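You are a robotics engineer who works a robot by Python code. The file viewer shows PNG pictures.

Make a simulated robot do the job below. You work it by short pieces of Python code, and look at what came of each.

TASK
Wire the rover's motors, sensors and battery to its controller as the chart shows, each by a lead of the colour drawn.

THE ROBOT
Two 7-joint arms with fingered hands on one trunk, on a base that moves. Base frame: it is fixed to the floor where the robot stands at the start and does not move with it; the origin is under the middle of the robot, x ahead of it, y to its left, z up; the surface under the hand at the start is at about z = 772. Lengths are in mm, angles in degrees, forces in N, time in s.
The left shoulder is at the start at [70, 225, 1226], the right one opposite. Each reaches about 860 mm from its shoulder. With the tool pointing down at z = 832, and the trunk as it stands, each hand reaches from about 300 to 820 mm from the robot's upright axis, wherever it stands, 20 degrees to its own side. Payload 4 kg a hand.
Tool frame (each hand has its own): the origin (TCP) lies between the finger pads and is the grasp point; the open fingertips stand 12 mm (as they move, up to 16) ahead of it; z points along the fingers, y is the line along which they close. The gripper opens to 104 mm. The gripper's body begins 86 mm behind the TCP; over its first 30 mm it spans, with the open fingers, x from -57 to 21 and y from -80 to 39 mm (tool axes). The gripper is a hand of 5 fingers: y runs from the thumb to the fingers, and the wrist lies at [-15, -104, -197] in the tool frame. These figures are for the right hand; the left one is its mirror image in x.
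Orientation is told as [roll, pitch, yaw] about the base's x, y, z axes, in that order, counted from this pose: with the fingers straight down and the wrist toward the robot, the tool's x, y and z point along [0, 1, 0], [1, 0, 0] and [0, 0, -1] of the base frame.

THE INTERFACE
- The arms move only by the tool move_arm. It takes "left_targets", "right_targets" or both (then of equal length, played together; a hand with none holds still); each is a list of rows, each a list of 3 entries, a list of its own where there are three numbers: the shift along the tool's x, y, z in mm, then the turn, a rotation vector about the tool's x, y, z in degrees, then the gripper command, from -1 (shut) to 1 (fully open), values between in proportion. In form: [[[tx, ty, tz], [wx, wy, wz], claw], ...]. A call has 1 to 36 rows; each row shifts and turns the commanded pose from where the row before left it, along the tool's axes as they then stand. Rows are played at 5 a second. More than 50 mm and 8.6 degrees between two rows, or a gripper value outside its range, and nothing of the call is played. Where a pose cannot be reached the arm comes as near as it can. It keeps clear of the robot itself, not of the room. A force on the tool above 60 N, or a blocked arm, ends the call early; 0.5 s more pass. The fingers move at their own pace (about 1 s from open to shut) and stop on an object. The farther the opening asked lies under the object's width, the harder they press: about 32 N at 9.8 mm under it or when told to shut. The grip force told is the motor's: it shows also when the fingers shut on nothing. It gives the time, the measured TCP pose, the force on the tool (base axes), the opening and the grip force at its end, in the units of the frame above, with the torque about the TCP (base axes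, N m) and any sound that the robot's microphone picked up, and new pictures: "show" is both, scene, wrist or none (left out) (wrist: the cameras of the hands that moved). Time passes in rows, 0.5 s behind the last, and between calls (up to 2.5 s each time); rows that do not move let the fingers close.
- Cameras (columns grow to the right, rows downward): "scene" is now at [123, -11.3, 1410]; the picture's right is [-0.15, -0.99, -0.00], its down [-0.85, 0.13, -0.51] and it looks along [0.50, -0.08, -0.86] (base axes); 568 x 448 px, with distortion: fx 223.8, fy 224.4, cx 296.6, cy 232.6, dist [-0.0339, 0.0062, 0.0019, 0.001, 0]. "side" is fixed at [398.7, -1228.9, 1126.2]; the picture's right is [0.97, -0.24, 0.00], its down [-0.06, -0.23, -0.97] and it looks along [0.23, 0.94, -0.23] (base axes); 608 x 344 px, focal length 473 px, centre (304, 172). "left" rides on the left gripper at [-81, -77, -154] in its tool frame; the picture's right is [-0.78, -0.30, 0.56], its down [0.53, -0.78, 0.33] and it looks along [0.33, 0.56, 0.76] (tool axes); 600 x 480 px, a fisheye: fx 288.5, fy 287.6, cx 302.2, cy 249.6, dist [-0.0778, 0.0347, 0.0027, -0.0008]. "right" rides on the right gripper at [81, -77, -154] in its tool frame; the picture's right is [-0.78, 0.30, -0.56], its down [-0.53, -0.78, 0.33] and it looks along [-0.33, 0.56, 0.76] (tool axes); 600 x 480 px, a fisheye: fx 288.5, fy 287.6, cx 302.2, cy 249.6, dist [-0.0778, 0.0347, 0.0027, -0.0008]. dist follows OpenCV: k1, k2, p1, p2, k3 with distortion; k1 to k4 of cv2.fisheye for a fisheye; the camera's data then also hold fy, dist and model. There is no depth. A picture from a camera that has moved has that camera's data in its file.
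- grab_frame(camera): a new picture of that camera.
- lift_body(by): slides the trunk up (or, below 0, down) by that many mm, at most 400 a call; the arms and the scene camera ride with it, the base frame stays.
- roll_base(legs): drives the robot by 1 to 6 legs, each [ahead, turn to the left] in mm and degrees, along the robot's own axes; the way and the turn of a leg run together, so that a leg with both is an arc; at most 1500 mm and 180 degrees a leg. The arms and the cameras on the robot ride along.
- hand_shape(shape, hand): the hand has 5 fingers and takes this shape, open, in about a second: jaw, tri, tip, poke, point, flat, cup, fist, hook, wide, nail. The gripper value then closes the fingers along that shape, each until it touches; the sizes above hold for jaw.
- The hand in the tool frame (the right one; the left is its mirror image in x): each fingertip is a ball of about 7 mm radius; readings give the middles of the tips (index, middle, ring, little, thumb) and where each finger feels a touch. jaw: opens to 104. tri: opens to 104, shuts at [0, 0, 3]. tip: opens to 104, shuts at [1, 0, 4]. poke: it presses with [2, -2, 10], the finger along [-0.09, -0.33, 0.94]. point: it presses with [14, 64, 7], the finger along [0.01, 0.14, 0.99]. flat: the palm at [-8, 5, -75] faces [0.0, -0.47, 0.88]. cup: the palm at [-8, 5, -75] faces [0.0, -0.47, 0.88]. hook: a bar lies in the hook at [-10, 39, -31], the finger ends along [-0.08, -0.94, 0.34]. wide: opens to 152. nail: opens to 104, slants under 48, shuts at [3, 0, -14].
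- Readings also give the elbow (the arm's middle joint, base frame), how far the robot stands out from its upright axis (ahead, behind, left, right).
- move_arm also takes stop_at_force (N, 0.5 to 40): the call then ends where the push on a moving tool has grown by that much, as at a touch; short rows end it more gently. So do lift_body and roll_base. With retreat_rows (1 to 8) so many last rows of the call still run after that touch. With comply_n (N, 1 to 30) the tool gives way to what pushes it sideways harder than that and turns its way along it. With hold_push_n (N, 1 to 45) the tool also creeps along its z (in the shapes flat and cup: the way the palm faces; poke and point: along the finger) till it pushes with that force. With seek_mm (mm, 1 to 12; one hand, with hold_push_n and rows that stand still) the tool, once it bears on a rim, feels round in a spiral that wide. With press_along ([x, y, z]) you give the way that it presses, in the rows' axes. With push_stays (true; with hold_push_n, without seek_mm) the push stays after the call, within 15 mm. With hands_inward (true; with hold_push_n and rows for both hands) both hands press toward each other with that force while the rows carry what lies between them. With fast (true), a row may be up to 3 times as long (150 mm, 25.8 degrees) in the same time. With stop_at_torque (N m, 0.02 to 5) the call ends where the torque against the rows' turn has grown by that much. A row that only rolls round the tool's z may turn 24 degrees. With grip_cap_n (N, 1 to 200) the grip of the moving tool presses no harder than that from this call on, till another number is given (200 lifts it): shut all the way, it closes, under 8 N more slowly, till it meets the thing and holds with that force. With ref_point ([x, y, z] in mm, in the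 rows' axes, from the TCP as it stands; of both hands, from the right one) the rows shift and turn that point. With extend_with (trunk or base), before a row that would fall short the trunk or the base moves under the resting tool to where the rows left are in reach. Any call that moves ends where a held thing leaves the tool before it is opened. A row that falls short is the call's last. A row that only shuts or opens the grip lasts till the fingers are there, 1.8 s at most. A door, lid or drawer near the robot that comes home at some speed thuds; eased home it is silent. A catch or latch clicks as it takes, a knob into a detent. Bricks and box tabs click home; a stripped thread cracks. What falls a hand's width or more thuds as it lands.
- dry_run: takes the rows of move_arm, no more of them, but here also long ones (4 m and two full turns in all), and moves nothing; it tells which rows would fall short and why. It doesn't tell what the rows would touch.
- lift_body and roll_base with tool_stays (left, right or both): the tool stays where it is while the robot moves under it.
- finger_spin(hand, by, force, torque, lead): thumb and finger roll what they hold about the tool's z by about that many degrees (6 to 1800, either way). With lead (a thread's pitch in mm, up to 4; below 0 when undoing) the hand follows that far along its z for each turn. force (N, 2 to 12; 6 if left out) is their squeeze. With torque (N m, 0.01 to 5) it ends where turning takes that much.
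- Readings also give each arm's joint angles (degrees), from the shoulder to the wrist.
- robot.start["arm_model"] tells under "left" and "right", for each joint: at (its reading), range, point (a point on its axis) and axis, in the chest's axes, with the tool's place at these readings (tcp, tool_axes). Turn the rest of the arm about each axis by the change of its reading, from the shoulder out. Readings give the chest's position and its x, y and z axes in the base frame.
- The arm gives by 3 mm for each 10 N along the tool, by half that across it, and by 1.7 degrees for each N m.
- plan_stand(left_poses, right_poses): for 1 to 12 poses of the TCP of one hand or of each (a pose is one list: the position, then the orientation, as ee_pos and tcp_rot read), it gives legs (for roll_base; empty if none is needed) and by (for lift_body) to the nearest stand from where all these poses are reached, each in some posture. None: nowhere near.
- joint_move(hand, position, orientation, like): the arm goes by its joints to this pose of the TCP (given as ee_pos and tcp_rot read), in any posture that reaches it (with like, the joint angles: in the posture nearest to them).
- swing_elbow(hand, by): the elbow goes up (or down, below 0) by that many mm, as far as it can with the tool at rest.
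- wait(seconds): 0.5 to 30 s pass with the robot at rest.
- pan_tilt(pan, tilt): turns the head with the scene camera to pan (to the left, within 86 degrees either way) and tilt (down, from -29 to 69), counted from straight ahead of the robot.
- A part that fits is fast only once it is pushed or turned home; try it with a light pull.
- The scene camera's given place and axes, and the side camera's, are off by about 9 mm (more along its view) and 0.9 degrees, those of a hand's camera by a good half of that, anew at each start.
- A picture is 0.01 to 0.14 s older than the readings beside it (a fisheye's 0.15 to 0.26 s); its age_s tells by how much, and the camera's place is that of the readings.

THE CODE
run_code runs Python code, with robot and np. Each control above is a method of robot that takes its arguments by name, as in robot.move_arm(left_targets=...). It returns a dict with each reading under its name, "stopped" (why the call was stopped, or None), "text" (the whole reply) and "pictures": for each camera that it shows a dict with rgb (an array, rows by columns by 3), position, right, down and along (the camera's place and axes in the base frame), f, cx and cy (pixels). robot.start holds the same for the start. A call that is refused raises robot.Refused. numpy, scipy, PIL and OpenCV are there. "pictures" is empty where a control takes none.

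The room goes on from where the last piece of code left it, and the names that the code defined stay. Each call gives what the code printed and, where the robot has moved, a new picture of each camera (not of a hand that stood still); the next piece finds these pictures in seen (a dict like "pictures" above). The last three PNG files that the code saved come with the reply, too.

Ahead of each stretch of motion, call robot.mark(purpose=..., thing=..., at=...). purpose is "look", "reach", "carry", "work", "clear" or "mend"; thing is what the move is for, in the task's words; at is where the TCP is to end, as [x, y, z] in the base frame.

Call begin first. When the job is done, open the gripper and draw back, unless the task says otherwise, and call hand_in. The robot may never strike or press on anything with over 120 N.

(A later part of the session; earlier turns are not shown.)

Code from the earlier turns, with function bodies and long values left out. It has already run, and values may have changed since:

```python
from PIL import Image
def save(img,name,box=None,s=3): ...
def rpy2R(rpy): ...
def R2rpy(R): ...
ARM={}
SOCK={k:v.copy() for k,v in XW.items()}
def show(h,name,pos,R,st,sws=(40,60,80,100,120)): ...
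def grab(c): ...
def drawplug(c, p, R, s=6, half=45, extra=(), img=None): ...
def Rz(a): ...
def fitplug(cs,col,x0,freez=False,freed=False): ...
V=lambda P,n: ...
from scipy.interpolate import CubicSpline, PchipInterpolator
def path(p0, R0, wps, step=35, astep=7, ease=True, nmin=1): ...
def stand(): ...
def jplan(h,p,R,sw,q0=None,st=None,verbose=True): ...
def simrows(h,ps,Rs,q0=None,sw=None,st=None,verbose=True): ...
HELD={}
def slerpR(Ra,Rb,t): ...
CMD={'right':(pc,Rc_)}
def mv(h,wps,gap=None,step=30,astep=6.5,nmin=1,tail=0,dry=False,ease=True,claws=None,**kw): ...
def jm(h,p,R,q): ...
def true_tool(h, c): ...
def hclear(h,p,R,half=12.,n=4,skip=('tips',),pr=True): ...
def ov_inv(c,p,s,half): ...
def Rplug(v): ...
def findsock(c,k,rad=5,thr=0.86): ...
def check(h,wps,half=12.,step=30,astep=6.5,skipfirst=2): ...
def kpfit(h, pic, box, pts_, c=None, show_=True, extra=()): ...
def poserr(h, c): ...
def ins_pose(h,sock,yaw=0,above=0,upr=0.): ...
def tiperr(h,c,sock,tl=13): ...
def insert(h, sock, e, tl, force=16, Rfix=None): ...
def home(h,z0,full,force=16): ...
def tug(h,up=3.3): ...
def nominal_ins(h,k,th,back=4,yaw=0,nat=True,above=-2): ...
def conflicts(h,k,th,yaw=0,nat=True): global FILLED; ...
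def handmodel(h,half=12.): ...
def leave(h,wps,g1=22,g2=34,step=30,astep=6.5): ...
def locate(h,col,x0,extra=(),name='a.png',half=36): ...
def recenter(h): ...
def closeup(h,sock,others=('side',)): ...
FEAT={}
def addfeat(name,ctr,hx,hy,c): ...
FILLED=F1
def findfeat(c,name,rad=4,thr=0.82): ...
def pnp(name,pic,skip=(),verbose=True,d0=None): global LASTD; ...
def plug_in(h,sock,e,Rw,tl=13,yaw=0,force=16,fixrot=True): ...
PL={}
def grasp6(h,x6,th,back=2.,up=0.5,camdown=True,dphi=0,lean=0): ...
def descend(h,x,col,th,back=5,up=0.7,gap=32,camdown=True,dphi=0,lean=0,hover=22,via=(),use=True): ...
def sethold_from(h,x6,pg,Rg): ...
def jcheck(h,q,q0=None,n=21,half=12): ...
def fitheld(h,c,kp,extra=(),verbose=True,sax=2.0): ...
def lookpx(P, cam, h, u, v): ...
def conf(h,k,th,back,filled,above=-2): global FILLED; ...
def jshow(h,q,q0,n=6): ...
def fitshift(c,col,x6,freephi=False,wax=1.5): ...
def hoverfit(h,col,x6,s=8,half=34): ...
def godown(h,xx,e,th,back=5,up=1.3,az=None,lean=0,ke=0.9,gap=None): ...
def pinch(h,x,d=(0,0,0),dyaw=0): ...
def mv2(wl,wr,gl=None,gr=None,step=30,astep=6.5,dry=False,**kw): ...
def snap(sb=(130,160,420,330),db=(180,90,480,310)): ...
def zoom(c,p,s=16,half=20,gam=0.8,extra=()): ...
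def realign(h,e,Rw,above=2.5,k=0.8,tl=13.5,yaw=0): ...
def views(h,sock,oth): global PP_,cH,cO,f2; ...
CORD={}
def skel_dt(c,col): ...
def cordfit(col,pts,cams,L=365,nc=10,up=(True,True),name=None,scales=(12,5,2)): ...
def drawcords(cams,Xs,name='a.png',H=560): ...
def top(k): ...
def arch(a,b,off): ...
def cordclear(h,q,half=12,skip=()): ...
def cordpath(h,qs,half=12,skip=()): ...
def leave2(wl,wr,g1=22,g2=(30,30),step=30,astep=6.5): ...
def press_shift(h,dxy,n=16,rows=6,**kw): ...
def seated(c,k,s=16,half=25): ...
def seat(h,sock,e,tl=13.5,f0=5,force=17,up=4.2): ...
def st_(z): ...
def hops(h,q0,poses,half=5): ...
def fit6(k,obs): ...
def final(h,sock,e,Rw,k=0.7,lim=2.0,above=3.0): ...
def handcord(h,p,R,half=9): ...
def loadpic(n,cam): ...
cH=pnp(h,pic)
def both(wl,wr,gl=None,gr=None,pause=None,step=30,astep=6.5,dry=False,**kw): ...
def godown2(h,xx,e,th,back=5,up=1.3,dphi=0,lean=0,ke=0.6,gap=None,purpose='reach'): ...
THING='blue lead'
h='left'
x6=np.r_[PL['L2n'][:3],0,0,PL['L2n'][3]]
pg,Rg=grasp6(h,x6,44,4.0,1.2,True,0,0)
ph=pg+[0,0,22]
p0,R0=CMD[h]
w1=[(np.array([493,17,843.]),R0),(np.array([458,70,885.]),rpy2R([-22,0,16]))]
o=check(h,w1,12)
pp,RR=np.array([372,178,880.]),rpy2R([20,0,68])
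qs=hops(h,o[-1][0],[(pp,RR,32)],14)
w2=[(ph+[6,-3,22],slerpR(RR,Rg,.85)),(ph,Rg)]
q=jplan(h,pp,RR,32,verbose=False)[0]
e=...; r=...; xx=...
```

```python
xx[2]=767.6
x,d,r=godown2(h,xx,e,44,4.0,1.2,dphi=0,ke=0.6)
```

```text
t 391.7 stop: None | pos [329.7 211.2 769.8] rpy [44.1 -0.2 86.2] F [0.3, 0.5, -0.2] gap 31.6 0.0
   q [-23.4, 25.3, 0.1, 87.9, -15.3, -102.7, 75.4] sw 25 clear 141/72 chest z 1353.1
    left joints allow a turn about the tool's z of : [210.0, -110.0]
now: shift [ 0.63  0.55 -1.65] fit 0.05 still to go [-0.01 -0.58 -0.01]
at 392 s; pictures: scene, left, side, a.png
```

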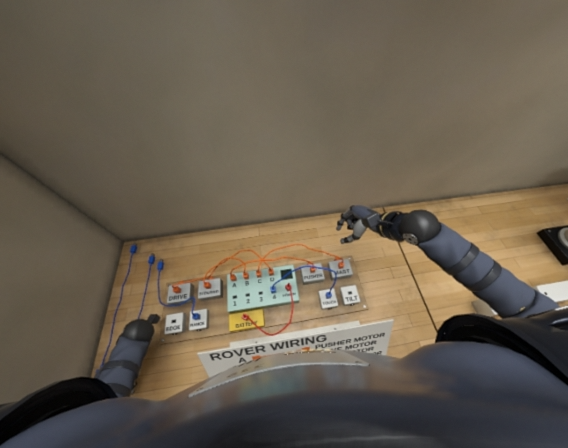

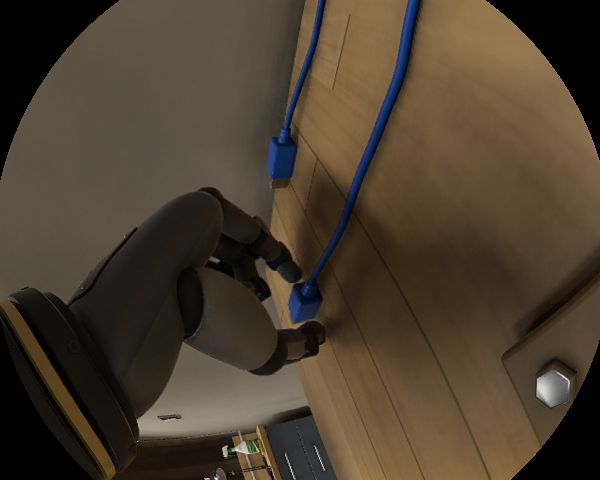

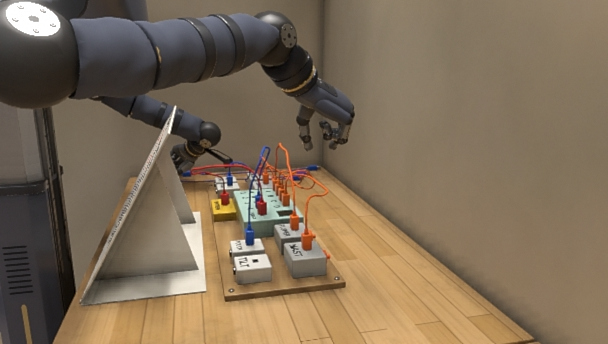

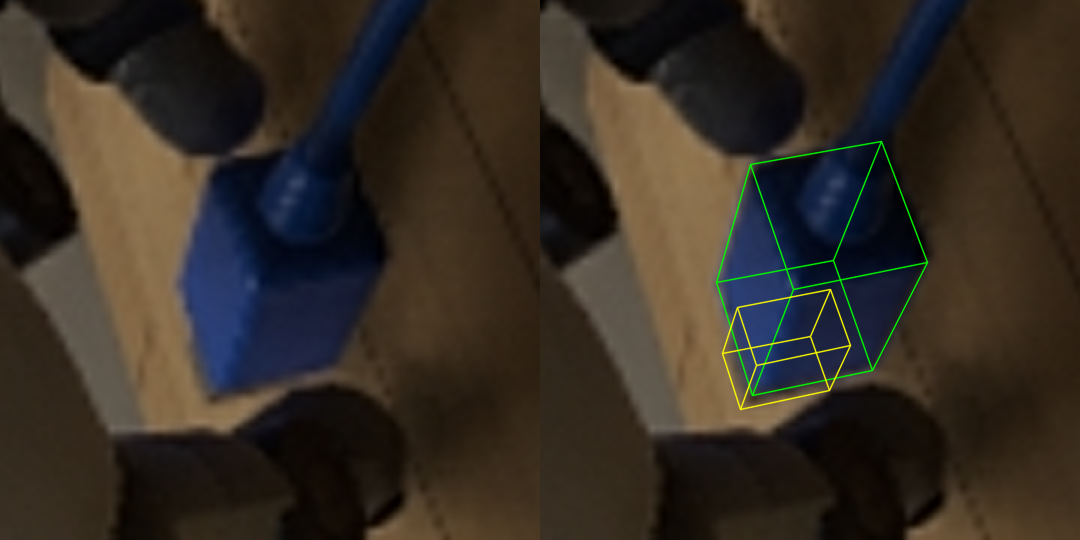

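```python
r=pinch(h,x,(0,0,0))
p0,R0=CMD[h]; pi_,Ri=ins_pose(h,'EDGE',0,23); print(pi_,R2rpy(Ri))
wl=[(p0+[6,0,35],R0),(np.array([385,185,860.]),rpy2R([20,0,62])),(np.array([435,145,882.]),rpy2R([3,0,36]))]
o=check(h,wl,8)
W=[(np.array([478,92,876.]),rpy2R([-28,0,6]),28),(pi_,Ri,26)]
qs=hops(h,o[-1][0],W,8)
```

```text
t 393.4 stop: None | pos [329.5 211.1 769.8] rpy [44.  -0.2 86.2] F [-0.1, -0.1, -0.3] gap 13.8 5.4
   q [-23.4, 25.3, 0.1, 87.9, -15.3, -102.6, 75.4] sw 25 clear 141/72 chest z 1353.1
    left_mean force : [0.05, 0.07, 0.07]
    left_touch : [[-0.7, 7.3, 4.2], None, None, None, [-0.1, -8.8, 3.2]]
    right_mean force : [-0.06, -0.12, 0.07]
    left joints allow a turn about the tool's z of : [210.0, -110.0]
   tips [-1.2, 11.2, 4.5] [0.2, -13.9, 3.3]
[ 1.58 -1.35  6.94] [ 0.72 -0.    0.7 ]
[495.28  72.79 843.3 ] [-45.95  -0.13   0.08]
n 13 ok True end [-58.  40.  12. 128.  -6. -54.  71.] sw 47 clear min [98. 73.] end [ 98. 105.] maxstep 7.0 min|j6| 54.0
every row is in reach
hand min (('thumb', 'table'), np.float64(58.04871941206693)) row 2 of 13
other arm 408
[-47.  28.  27. 109.  80. -43. -19.] clear [98. 93.] tcp [[435, 145, 882], [422, 134, 860], [421, 118, 849], [431, 102, 849], [451, 92, 858], [478, 92, 876]]
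hand min ('tips', 'EDGEbox') 40 at 0.65 other arm 413
  cords: B 97(tips@10), D 157(tips@10), A 234(tips@10), POW 235(cam@0)
[-34.  31.  20.  88. 105. -55. -38.] clear [157.  54.] tcp [[478, 92, 876], [479, 87, 865], [482, 83, 856], [485, 79, 850], [490, 75, 846], [495, 73, 843]]
hand min ('tips', 'EDGEbox') 33 at 1.0 other arm 413
  cords: B 64(middle@10), D 128(tips@10), A 207(tips@10), POW 219(tips@10)
at 393 s; pictures: scene, left, side
```

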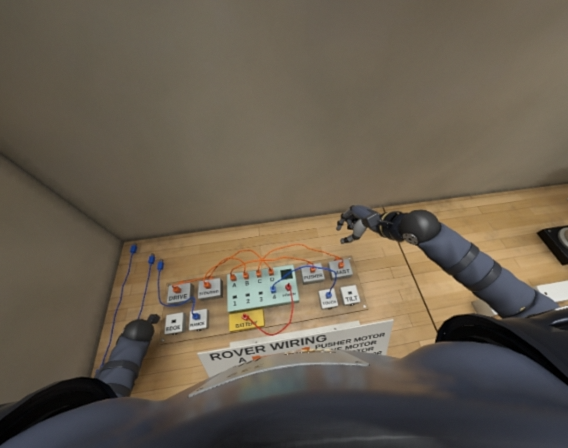

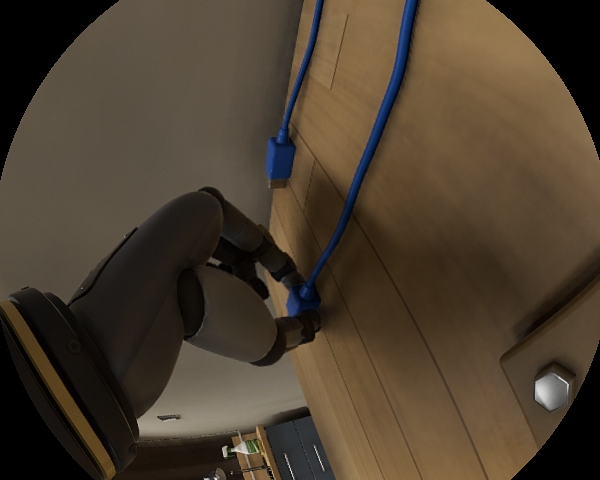

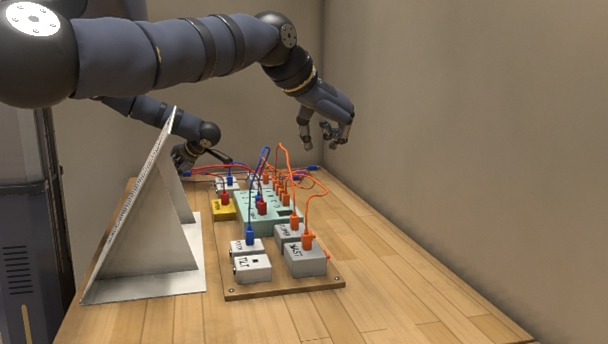

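```python
robot.mark(purpose='carry',thing=THING,at=pi_.tolist())
r=mv(h,wl,step=28)
for p_,R_,sw in W:
    if r['stopped']: break
    q=jplan(h,p_,R_,sw,verbose=False)[0]; r=jm(h,p_,R_,q)
grab(h); views('left','EDGE','scene')
```

```text
t 396.4 stop: None | pos [435.2 146.2 881. ] rpy [ 3.2  0.1 36.2] F [-0.9, 0.4, 0.1] gap 13.4 5.6
   q [-57.8, 40.3, 11.2, 127.5, -6.3, -54.4, 72.1] sw 48 clear 98/103 chest z 1356.3
    left_touch : [[-0.7, 6.9, 4.0], None, None, None, [-0.5, -8.6, 2.9]]
    left joints allow a turn about the tool's z of : [20.0, -110.0]
t 399.1 stop: None | pos [478.7  93.1 875.5] rpy [-28.2  -0.2   6. ] F [-0.7, 0.6, 0.3] gap 13.3 5.2
   q [-46.9, 28.8, 26.0, 108.9, 80.8, -42.2, -19.7] sw 29 clear 157/93 chest z 1354.2
    left_touch : [[-0.3, 7.3, 3.9], None, None, None, [0.4, -9.0, 3.1]]
t 400.4 stop: None | pos [496.2  71.8 841.1] rpy [-46.1   0.    0. ] F [-0.1, 0.4, -0.2] gap 13.6 5.7
   q [-33.2, 29.3, 21.0, 87.4, 103.1, -56.7, -37.7] sw 24 clear 203/55 chest z 1354.1
    left_touch : [[-1.5, 6.4, 3.7], None, None, None, [0.0, -8.9, 2.7]]
pnp left 12 ['1', '2', '3'] [ 0.21 -1.56 -1.36 -0.02  0.07  0.03] res med 0.10 max 0.21
[-1.2, 11.2, 4.5] [-0.2, -14.7, 2.8]
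at 400 s; pictures: scene, left, side, a.png
```

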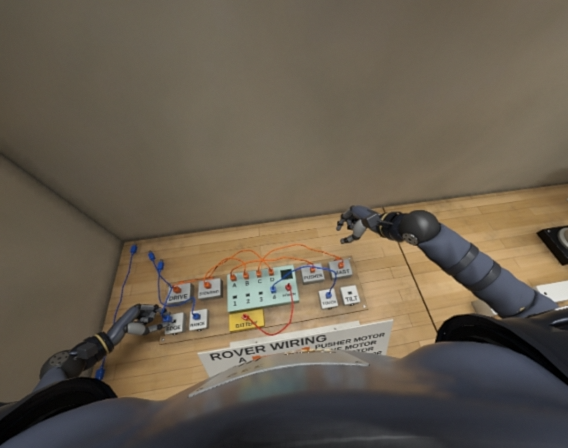

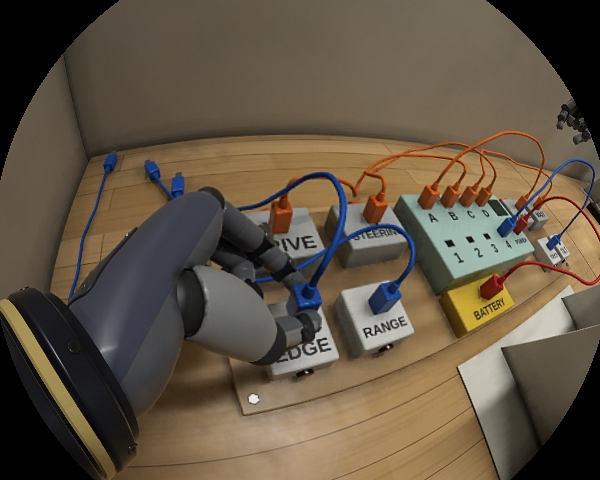

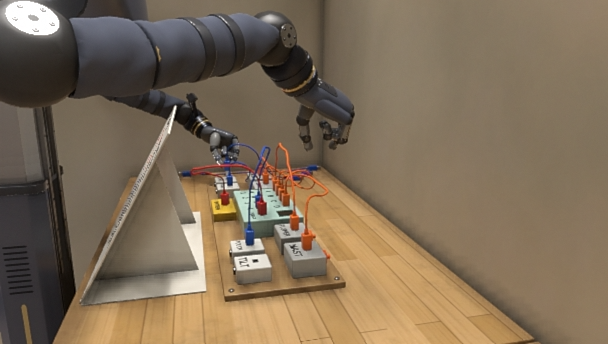

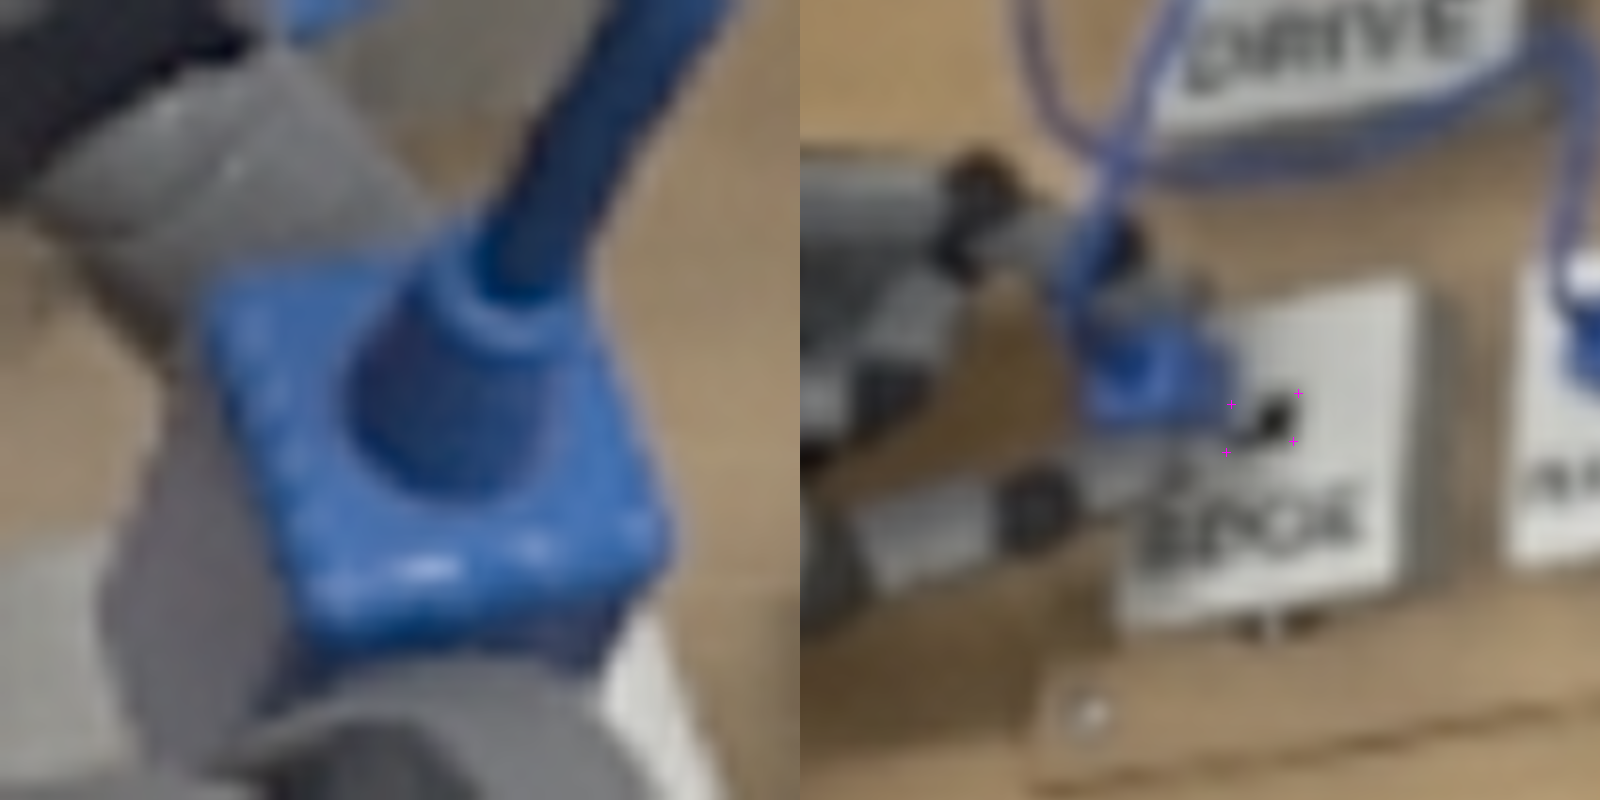

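```python
HELD[h]=(np.array([2.6,-1.6,6.0]),HELD[h][1])
for i in range(1):
    kpfit('left',PP_['left'],(280,268),[(195,280),(585,238),(684,560),(318,652),(458,405),(515,285),(93,605)],c=cH)
e,Rw=tiperr('left',cH,'EDGE',13.5)
pt,Rt=true_tool(h,cH); pw=pt+Rt@HELD[h][0]; cS=pnp('scene',grab('scene')); print(list(FEAT.keys()))
Image.fromarray(np.hstack([drawplug(cS,pw,Rw,24,15,extra=[SOCK['EDGE']+[a*4.5,b*6.5,0] for a in(-1,1) for b in(-1,1)])[1],seated(cH,'RANGE',12,30)])).save('b.png')
```

```text
held change [-1.06 -0.75  0.12  0.65  2.31  0.41] res [ 1.9  0.4 -1.5 -0.4 -0.1  0.1  0.6 -2.9 -1.1  1.8 -0.2  0.   0.2 -0.4]
held [ 1.76 -2.35  5.34] [0.75 0.01 0.67] [-0.01  1.    0.01]
tip-socket [ 0.32  1.12 10.37] axis [ 0.    0.04 -1.  ] yaw -0.8
pnp scene 4 ['1', '2', '3', 'TILT'] [ 0.01 -0.1  -0.39 -0.   -0.01 -0.03] res med 0.02 max 0.05
['lA', 'lB', 'lC', 'lD', 'l1', 'l2', 'l3', 'l4', 'lPOW0', 'lPOW1', 'lBAT0', 'lBAT1', 'disp0', 'disp1', 'disp2', 'disp3', 'lDRIVE0', 'lDRIVE1', 'lSTEER0', 'lSTEER1', 'lEDGE0', 'lEDGE1', 'lRANGE0', 'lRANGE1', 'lPUSH0', 'lPUSH1', 'lMAST0', 'lMAST1', 'lTOUCH0', 'lTOUCH1', 'lTILT0', 'lTILT1']
at 400 s; pictures: k.png, b.png
```

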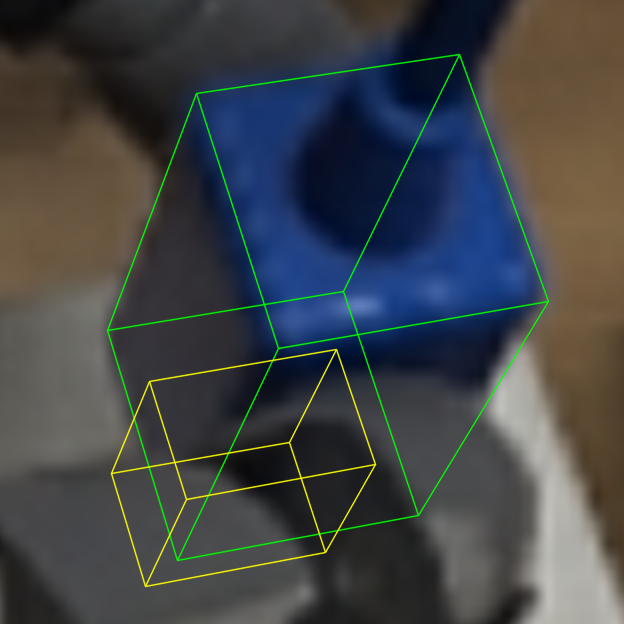

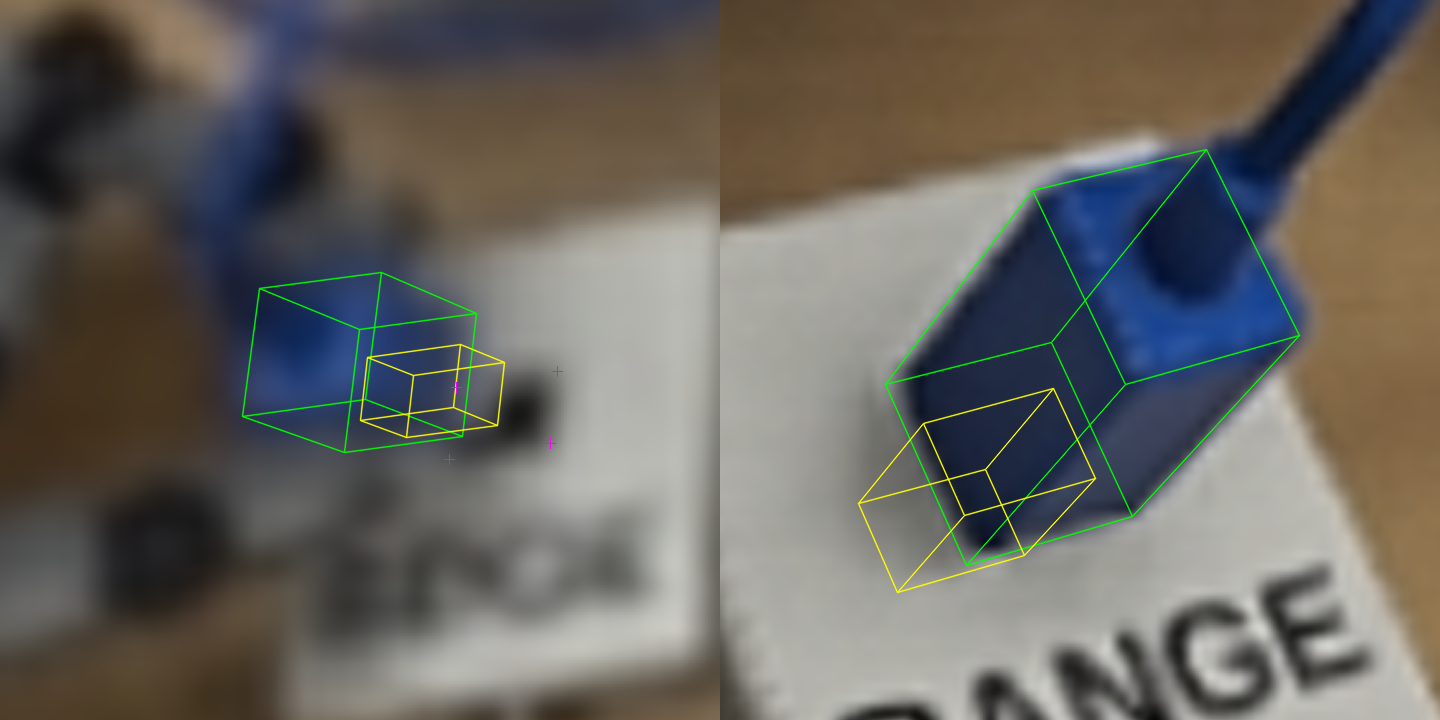

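```python
ok=final('left','EDGE',e,Rw,k=0.6,above=3.0); print(ok,FILLED)
```

```text
t 401.3 stop: None | pos [496.1  71.8 833.9] rpy [-47.2  -0.2   0.5] F [1.1, -0.7, -0.7] gap 13.6 5.5
   q [-32.1, 28.3, 20.9, 85.1, 104.0, -57.4, -39.4] sw 23 clear 204/54 chest z 1354.1
    left_touch : [[-0.7, 6.8, 3.5], None, None, None, [0.4, -9.3, 2.8]]
    left joints allow a turn about the tool's z of : [130.0, -200.0]
   tips moved [[0.0, 0.0, 0.0], [0.0, 0.0, 0.0]]
pnp left 11 ['1', '2', '3'] [ 2.26 -3.31 -1.64 -0.22 -0.05  0.23] res med 0.09 max 0.21
tip-socket [ 0.43 -0.81  4.43] axis [ 0.01  0.02 -1.  ] yaw -0.4
t 403.6 stop: stopped in row 9 (left hand): the force on the tool changed by as much as was asked; the commanded pose now lies on the row's line, as far along as the tool got | pos [496.6  72.9 823.4] rpy [-47.1  -0.3   0.7] F [-0.5, 0.9, 0.3] gap 13.4 11.8
   q [-30.4, 27.8, 20.3, 81.9, 104.1, -57.9, -41.7] sw 22 clear 207/53 chest z 1354.0
    left_touch : [[-0.9, 8.3, 3.5], None, None, None, [-0.7, -8.5, 2.4]]
    left joints allow a turn about the tool's z of : [120.0, -210.0]
    stopped in row 9 (left hand) : the force on the tool changed by as much as was asked; the commanded pose now lies on the row's line, as far along as the tool got
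   tip in 6.0 of 13.5
t 405.2 stop: None | pos [496.5  72.  815.2] rpy [-47.5  -0.2   0.6] F [-2.7, -2.2, 16.1] gap 12.2 32.0
   q [-29.0, 27.5, 19.9, 79.4, 104.4, -58.5, -43.1] sw 21 clear 210/51 chest z 1354.3
    left_mean force : [-1.77, 0.17, 9.67]
    left_touch : [[-1.6, 6.4, 2.9], None, None, None, [-2.3, -9.3, 2.1]]
    right_mean force : [0.04, 0.16, 0.13]
    left joints allow a turn about the tool's z of : [90.0, -220.0]
    heard : snap
   sank 8.3 cmd [494.85  73.33 809.77]
   total 18.7 of 17.9
t 405.9 stop: None | pos [494.5  74.6 817.9] rpy [-47.1   0.2   0.6] F [0.9, -2.0, -0.6] gap 11.6 31.7
   q [-29.8, 27.6, 20.1, 80.6, 104.0, -58.2, -42.3] sw 21 clear 209/52 chest z 1354.3
    left_touch : [[-0.7, 7.5, 3.0], None, None, None, [-0.6, -7.7, 1.9]]
    left joints allow a turn about the tool's z of : [90.0, -210.0]
True {'C', 'POW', 'RANGE', 'EDGE', 'BAT', 'MAST', 'STEER', 'D', 'B', 'PUSH', 'A', '4', 'DRIVE', 'TOUCH'}
at 406 s; pictures: scene, left, side
```

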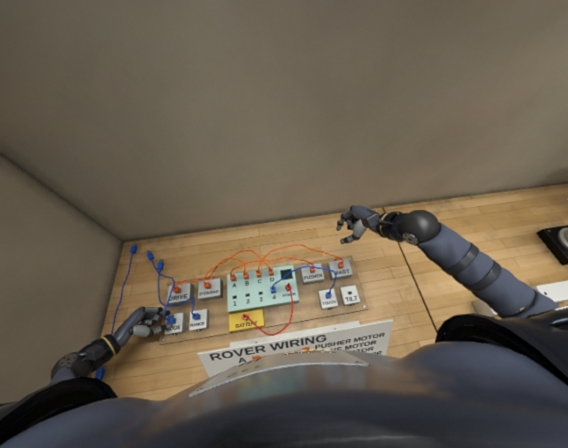

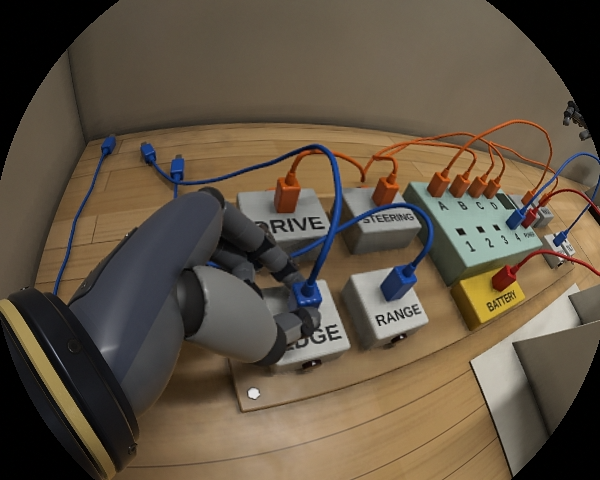

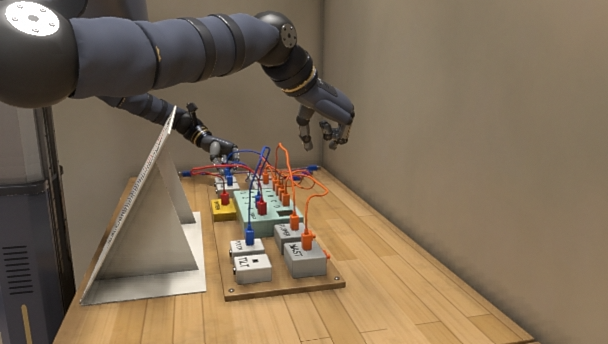

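```python
P={c:grab(c) for c in('scene','side','left','right')}; cS=pnp('scene',P['scene']); cR=pnp('right',P['right']); cL=pnp('left',P['left']); cD=V(P,'side')
x2,_,e2=fitplug([cL,cS,cR],'blue',[742,200,768.6,35]); x1,_,e1=fitplug([cL,cS,cR],'blue',[712,153,768.6,10]); x4,_,e4=fitplug([cL,cS,cR],'blue',PL['L4f']); print(x2,e2,x1,e1,x4,e4)
Image.fromarray(np.vstack([np.hstack([drawplug(c_,x_[:3],Rz(x_[3]),14,18)[1] for x_ in(x2,x1,x4)]) for c_ in(cL,cR)])).save('a.png')
PL['L2f'],PL['L1f'],PL['L4f']=x2,x1,x4
cordfit('blue',[top('EDGE'),(497,62,868),(530,55,888),(590,75,865),(660,125,800),(722,184,769)],[cL,cS,cR],up=(True,False),name='L2',L=350)
cordfit('blue',[top('RANGE'),(497,-12,862),(520,-10,875),(540,50,815),(545,120,775),(610,145,764),(688,150,769)],[cL,cS,cR],up=(True,False),name='L1',L=350)
drawcords([cL,cS],[CORD['L1'],CORD['L2']],'b.png',700)
```

```text
pnp scene 4 ['1', '2', '3', 'TILT'] [-0.   -0.06 -0.23  0.   -0.   -0.03] res med 0.02 max 0.04
pnp right 24 ['1', '2', 'TILT'] [-0.84 -0.08  0.7   0.07  0.13  0.12] res med 0.05 max 1.46
pnp left 12 ['1', '2', '3'] [ 1.09 -1.13  1.28  0.06  0.08  0.07] res med 0.07 max 0.24
[757.14 199.64 768.6   21.58] 0.21079956 [707.82 156.07 768.6   -1.26] 0.21799408 [798.06 271.75 768.6   -1.59] 0.14279228
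len 356 [[494, 69, 838], [505, 63, 868], [538, 50, 883], [571, 52, 880], [583, 77, 860], [601, 105, 835], [631, 126, 808], [661, 141, 784], [687, 155, 770], [710, 170, 759]]
len 376 [[494, -6, 838], [509, -16, 865], [537, -11, 855], [548, 15, 828], [546, 43, 807], [546, 78, 788], [559, 109, 767], [588, 127, 755], [633, 135, 774], [671, 148, 783]]
at 406 s; pictures: a.png, b.png
```

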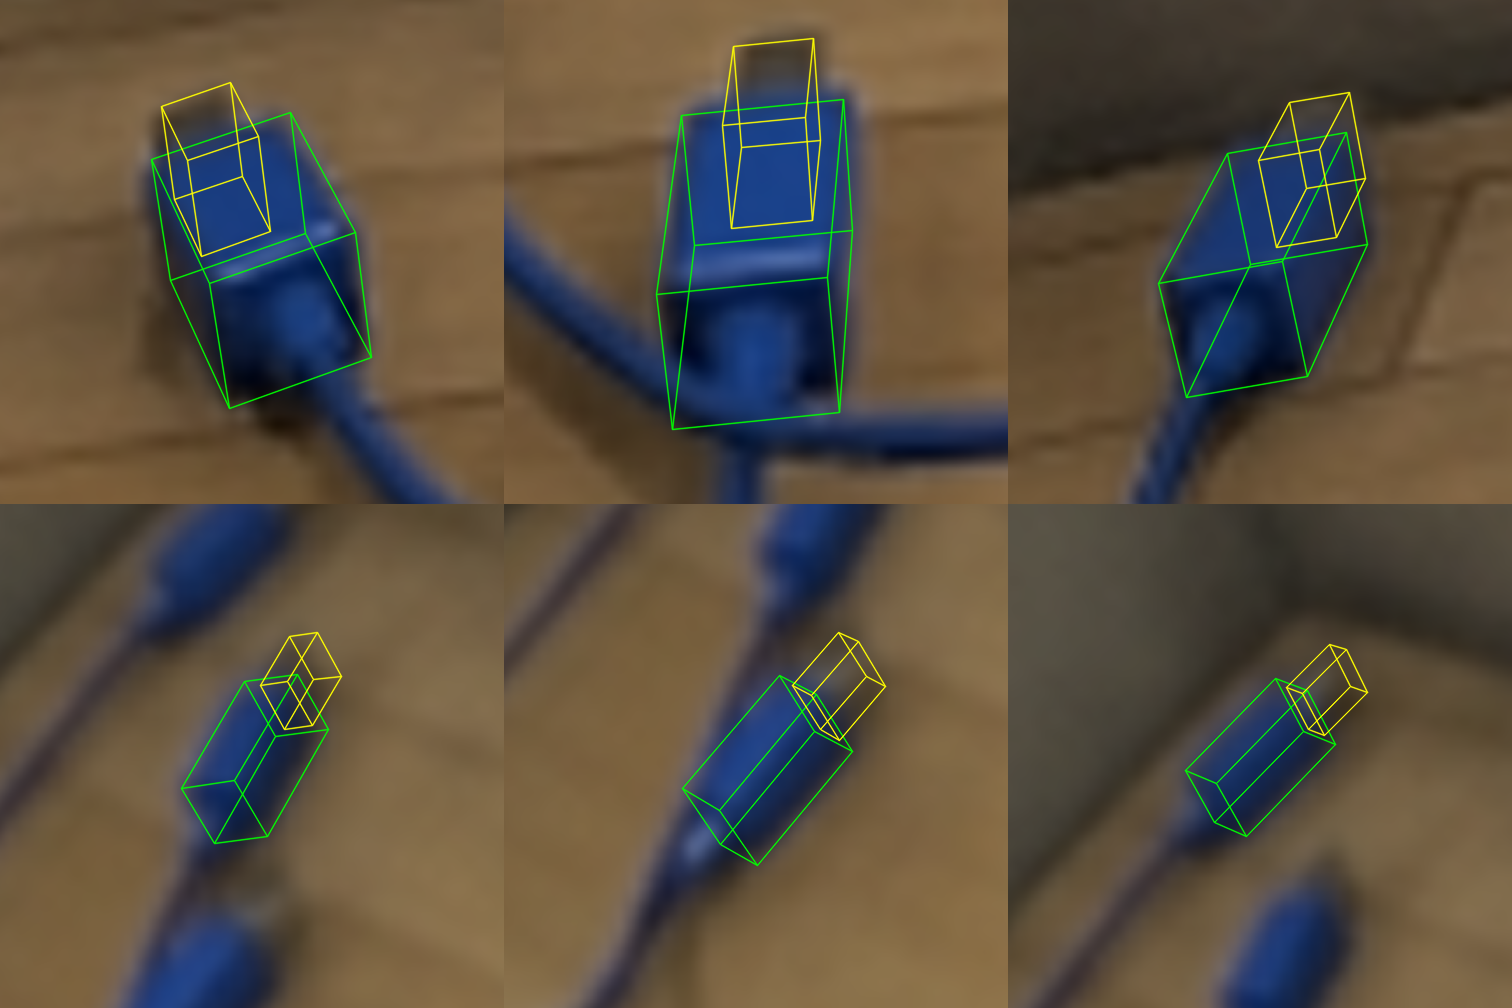

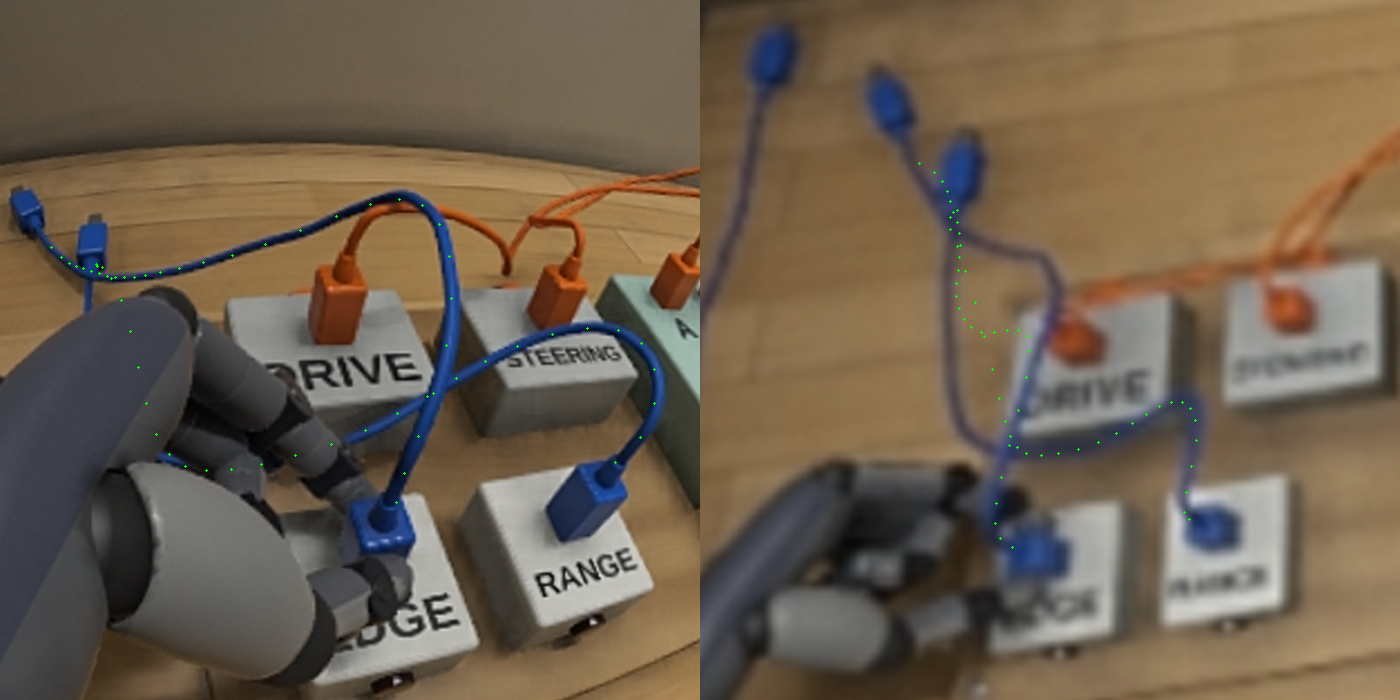

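```python
CORD['L2']=PchipInterpolator(np.linspace(0,1,8),np.array([top('EDGE'),(505,63,868),(540,50,883),(590,50,875),(640,75,835),(672,130,785),(700,170,766),(735,191,769)]))(np.linspace(0,1,60))
x6=np.r_[x2[:3],0,0,22.5]; pg,Rg=grasp6(h,x6,44,4.0,1.2,True,3,0); ph=pg+[0,0,22]; p0,R0=CMD[h]; print(ph,R2rpy(Rg)); hclear(h,pg,Rg,15); show(h,'L2f',pg,Rg,stand(),(-20,0,10,20,30,40,60))
wps=[(np.array([494,97,842.]),R0),(np.array([530,150,885.]),rpy2R([-22,0,-10])),(np.array([650,180,885.]),rpy2R([15,0,-42])),(ph+[-10,-4,25],slerpR(rpy2R([15,0,-42]),Rg,.88)),(ph,Rg)]
o=check(h,wps,15); cordpath(h,[a[0] for a in o][2:],15)
for a in o[::2]: print(a[0].round(),round(a[2]),np.round(a[3]))
```

```text
[751.5  197.19 794.45] [ 44.    0.  -64.5]
thumb/table 7, index/table 9, middle/table 30, wrist/wallL 42
l L2f -20:101/42 0:128/42 10:143/41 20:157/41 30:170/41 40:182/41 60:202/41 [  12.   33.   -3.   43.  106.  -39. -151.]
n 20 ok True end [   9.   33.    2.   51.   97.  -40. -143.] sw 17 clear min [159.  17.] end [159.  42.] maxstep 19.0 min|j6| 37.0
every row is in reach
hand min (('wrist', 'wallL'), np.float64(17.223653460678065)) row 3 of 20
other arm 413
  cords: L2 24(tips@17), L1 57(palm@17), B 81(tips@0), D 163(tips@0)
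[-31.  29.  21.  82. 105. -59. -41.] 22 [219.  40.]
[-34.  35.  24.  88. 101. -58. -38.] 27 [233.  19.]
[-35.  41.  24.  94.  93. -54. -34.] 32 [233.  19.]
[-33.  44.  22.  96.  87. -52. -37.] 34 [227.  27.]
[-28.  47.  18.  95.  82. -50. -43.] 36 [227.  34.]
[-22.  49.  12.  94.  78. -48. -50.] 37 [231.  44.]
[-15.  50.   6.  91.  73. -46. -57.] 37 [240.  54.]
[-10.  48.   2.  86.  74. -42. -72.] 36 [229.  56.]
[ -2.  42.  -2.  75.  82. -37. -98.] 31 [206.  54.]
[   6.   34.    0.   57.   95.  -38. -134.] 21 [169.  45.]
at 406 s; pictures: scene, side
```

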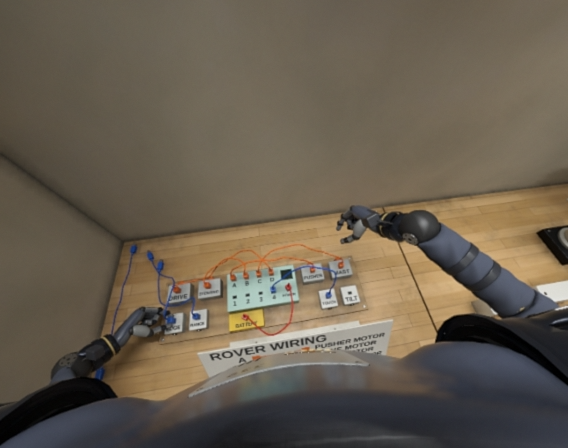

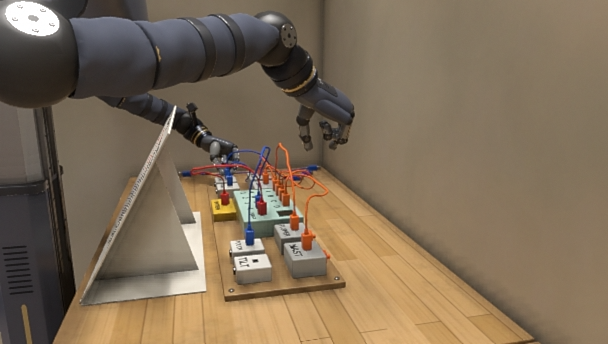

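```python
wps=[(np.array([494,90,845.]),rpy2R([-43,0,0])),(np.array([525,122,892.]),rpy2R([-14,0,-6])),(np.array([650,165,890.]),rpy2R([18,0,-40])),(ph+[-10,-4,25],slerpR(rpy2R([18,0,-40]),Rg,.88)),(ph,Rg)]
o=check(h,wps,15); cordpath(h,[a[0] for a in o][2:],15); print(ARM[h].keys(), [j['range'] for j in robot.start['arm_model']['left']['joints']] if 'joints' in robot.start['arm_model']['left'] else '')
if min(a[3][1] for a in o)>28:
    robot.mark(purpose='reach',thing=THING,at=ph.tolist())
    r=leave(h,wps,22,30); grab(h)
    xx,e,c=hoverfit(h,'blue',x6); print(xx)
```

```text
n 20 ok True end [   9.   35.   -4.   51.  103.  -37. -143.] sw 23 clear min [168.  42.] end [168.  42.] maxstep 20.0 min|j6| 29.0
every row is in reach
hand min (('thumb', 'table'), np.float64(28.53151203364382)) row 19 of 20
other arm 413
  cords: L2 24(tips@17), L1 57(palm@17), B 75(tips@0), D 150(tips@0)
dict_keys(['at', 'rng', 'pt', 'ax', 'tcp', 'R']) 
t 411.3 stop: None | pos [751.8 194.8 797.5] rpy [ 44.4   0.1 -64.8] F [0.6, 0.1, -0.2] gap 29.2 0.1
   q [8.4, 34.3, -2.2, 52.3, 100.8, -37.7, -142.6] sw 22 clear 166/44 chest z 1354.5
    left joints allow a turn about the tool's z of : [240.0, -120.0]
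seen shift [ 0.11  0.06 -0.48 -1.13] fit 0.12 servo err [ 0.3  -2.4   3.06]
[757.25 199.71 768.12   0.     0.    21.37]
at 411 s; pictures: scene, left, side, a.png
```

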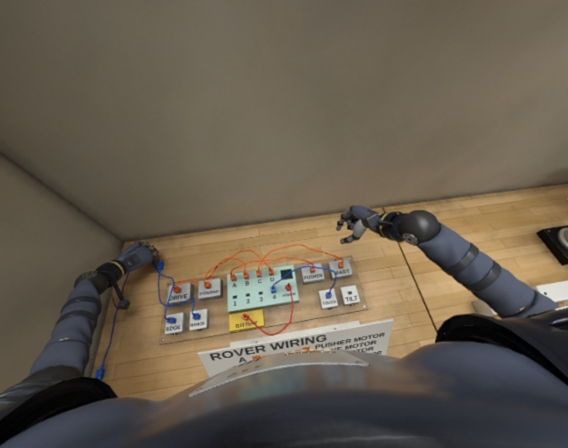

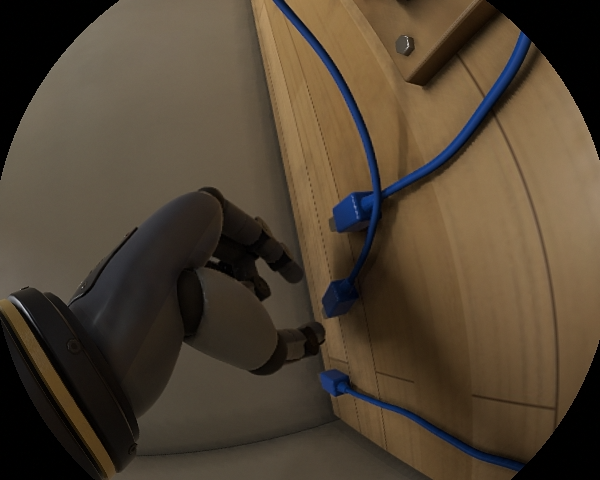

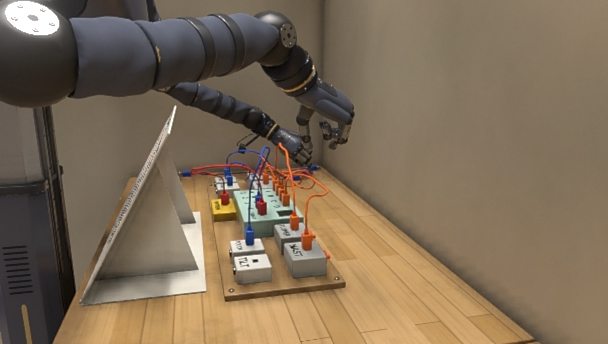

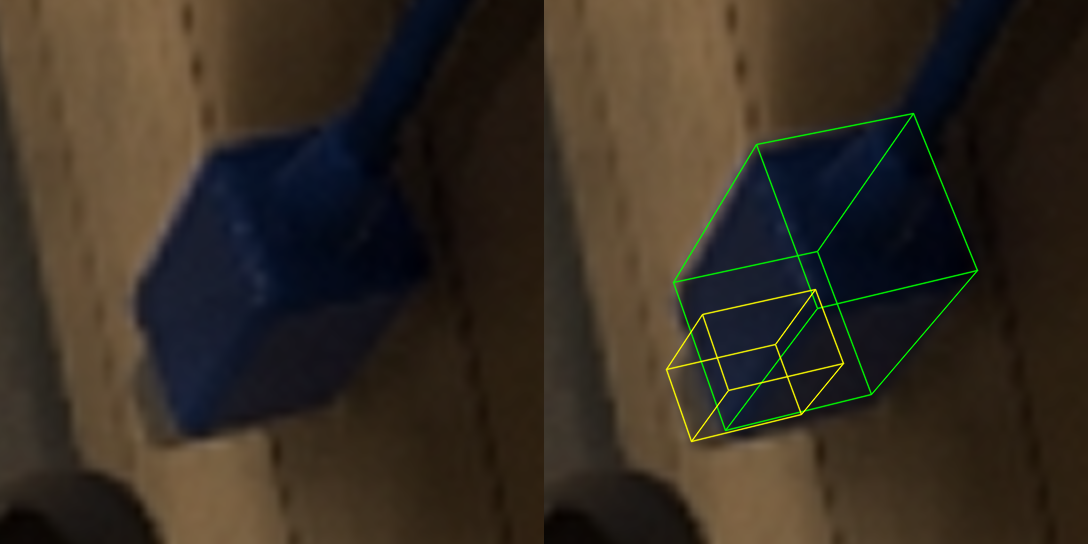

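```python
xx[1]+=0.4
x,d,r=godown2(h,xx,e,45,4.0,1.2,dphi=2,ke=0.5)
```

```text
t 413.0 stop: None | pos [753.1 197.2 770.5] rpy [ 45.5  -0.1 -66.7] F [-0.2, -0.2, -0.8] gap 29.2 0.1
   q [13.4, 30.9, 1.0, 40.1, 104.2, -42.6, -156.5] sw 15 clear 151/37 chest z 1354.5
    left joints allow a turn about the tool's z of : [250.0, -210.0]
now: shift [ 0.11 -1.99 -1.02] fit 0.20 still to go [-1.51 -1.43  0.37]
at 413 s; pictures: scene, left, side, a.png
```

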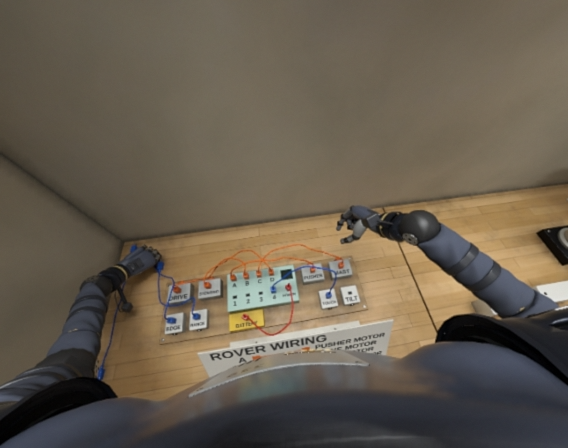

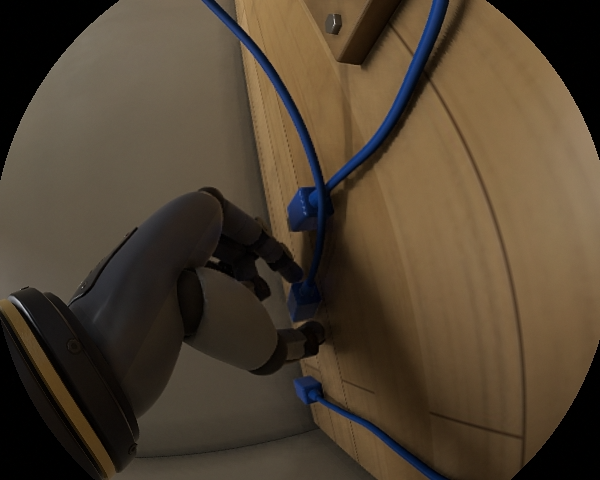

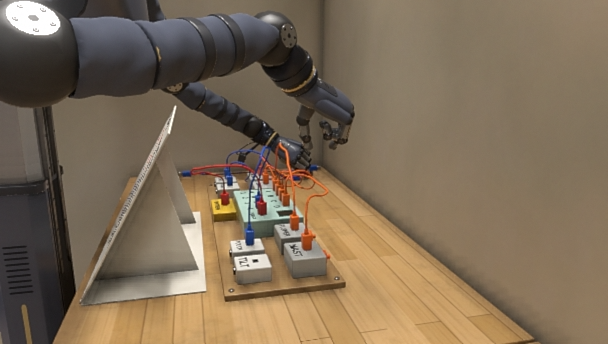

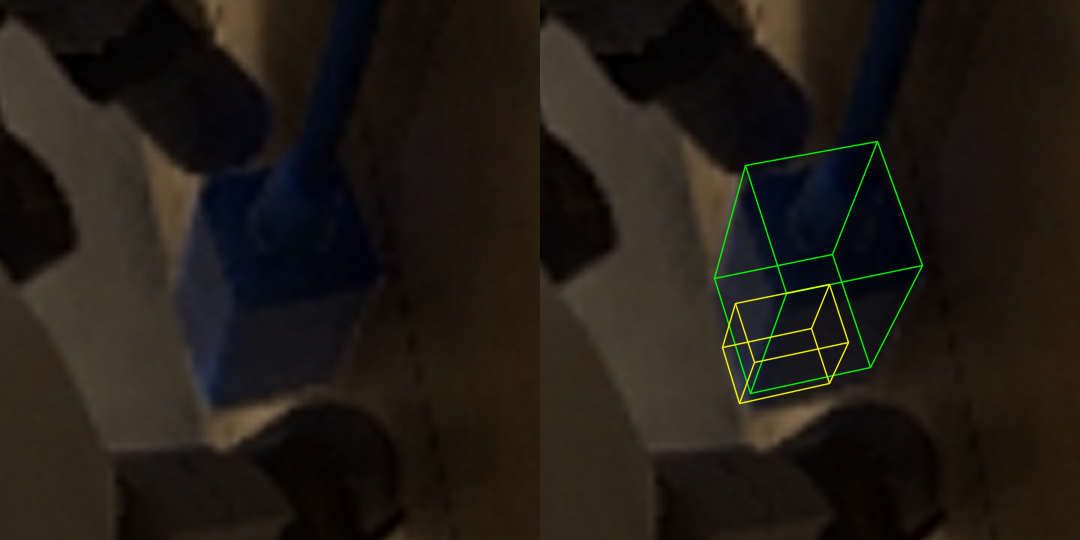

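```python
x=xx.copy(); x[2]=767.3
r=pinch(h,x,(-0.8,-0.2,0.4))
p0,R0=CMD[h]; pi_,Ri=ins_pose(h,'3',0,23); print(pi_,R2rpy(Ri)); hclear(h,pi_-[0,0,25],Ri,8,n=6)
wl=[(p0+[-8,-3,40],R0),(np.array([630,165,890.]),slerpR(R0,Ri,.35)),(np.array([510,120,915.]),slerpR(R0,Ri,.62)),(np.array([470,20,920.]),slerpR(R0,Ri,.8)),(np.array([495,-110,900.]),slerpR(R0,Ri,.95)),(np.array([522,-190,872.]),Ri),(pi_,Ri)]
o=check(h,wl,8); cordpath(h,[a[0] for a in o],8,skip=('L2',))
for a in o[::2]: print(a[0].round(),round(a[2]),np.round(a[3]))
```

```text
t 414.7 stop: None | pos [751.  196.4 772.5] rpy [ 45.4  -0.2 -66.8] F [0.2, -0.1, -0.4] gap 11.2 12.1
   q [13.0, 31.1, 1.0, 40.9, 104.2, -42.4, -156.0] sw 15 clear 152/37 chest z 1354.5
    left_touch : [[-1.0, 5.9, 3.7], None, None, None, [0.2, -9.7, 3.3]]
    left joints allow a turn about the tool's z of : [250.0, -210.0]
   tips [-1.7, 10.4, 5.1] [1.0, -14.8, 3.1]
[ 1.34 -2.2   8.76] [0.7  0.02 0.71]
[ 538.6  -205.    856.48] [-44.54   0.93   0.12]
little/ctrl 12, middle/Bplug 13, thumb/ctrl 14, ring/ctrl 15, index/ctrl 17, middle/Brelief 18
n 25 ok True end [  6.  50. -67. 110. 152.  21. -57.] sw 76 clear min [34.  8.] end [39. 80.] maxstep 23.0 min|j6| 4.0
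every row is in reach
hand min (('middle', 'Brelief'), np.float64(22.857389891009674)) row 24 of 25
other arm 307
  cords: B 22(middle@24), A 22(middle@24), C 35(middle@24), POW 36(tips@21)
[  10.   33.   -0.   47.  103.  -41. -150.] 19 [161.  36.]
[   1.   41.   -3.   66.   99.  -37. -125.] 29 [196.  38.]
[  -9.   48.   -1.   78.   99.  -35. -103.] 38 [228.  38.]
[-20.  53.   3.  88. 102. -34. -86.] 45 [248.  38.]
[-34.  55.  11.  96. 106. -33. -75.] 50 [222.  39.]
[-48.  54.  20. 103. 111. -33. -68.] 52 [204.  44.]
[-57.  51.  23. 109. 113. -31. -59.] 55 [185.  58.]
[-61.  52.  19. 116. 111. -24. -48.] 59 [147.  56.]
[-59.  60.   6. 121. 106. -10. -32.] 69 [105.  35.]
[-29.  74. -36. 122. 118.  11. -30.] 86 [65.  8.]
[ -9.  67. -55. 120. 140.  16. -47.] 82 [40. 25.]
[  1.  57. -64. 116. 149.  21. -55.] 78 [35. 54.]
[  6.  50. -67. 110. 152.  21. -57.] 76 [39. 80.]
at 415 s; pictures: scene, left, side
```

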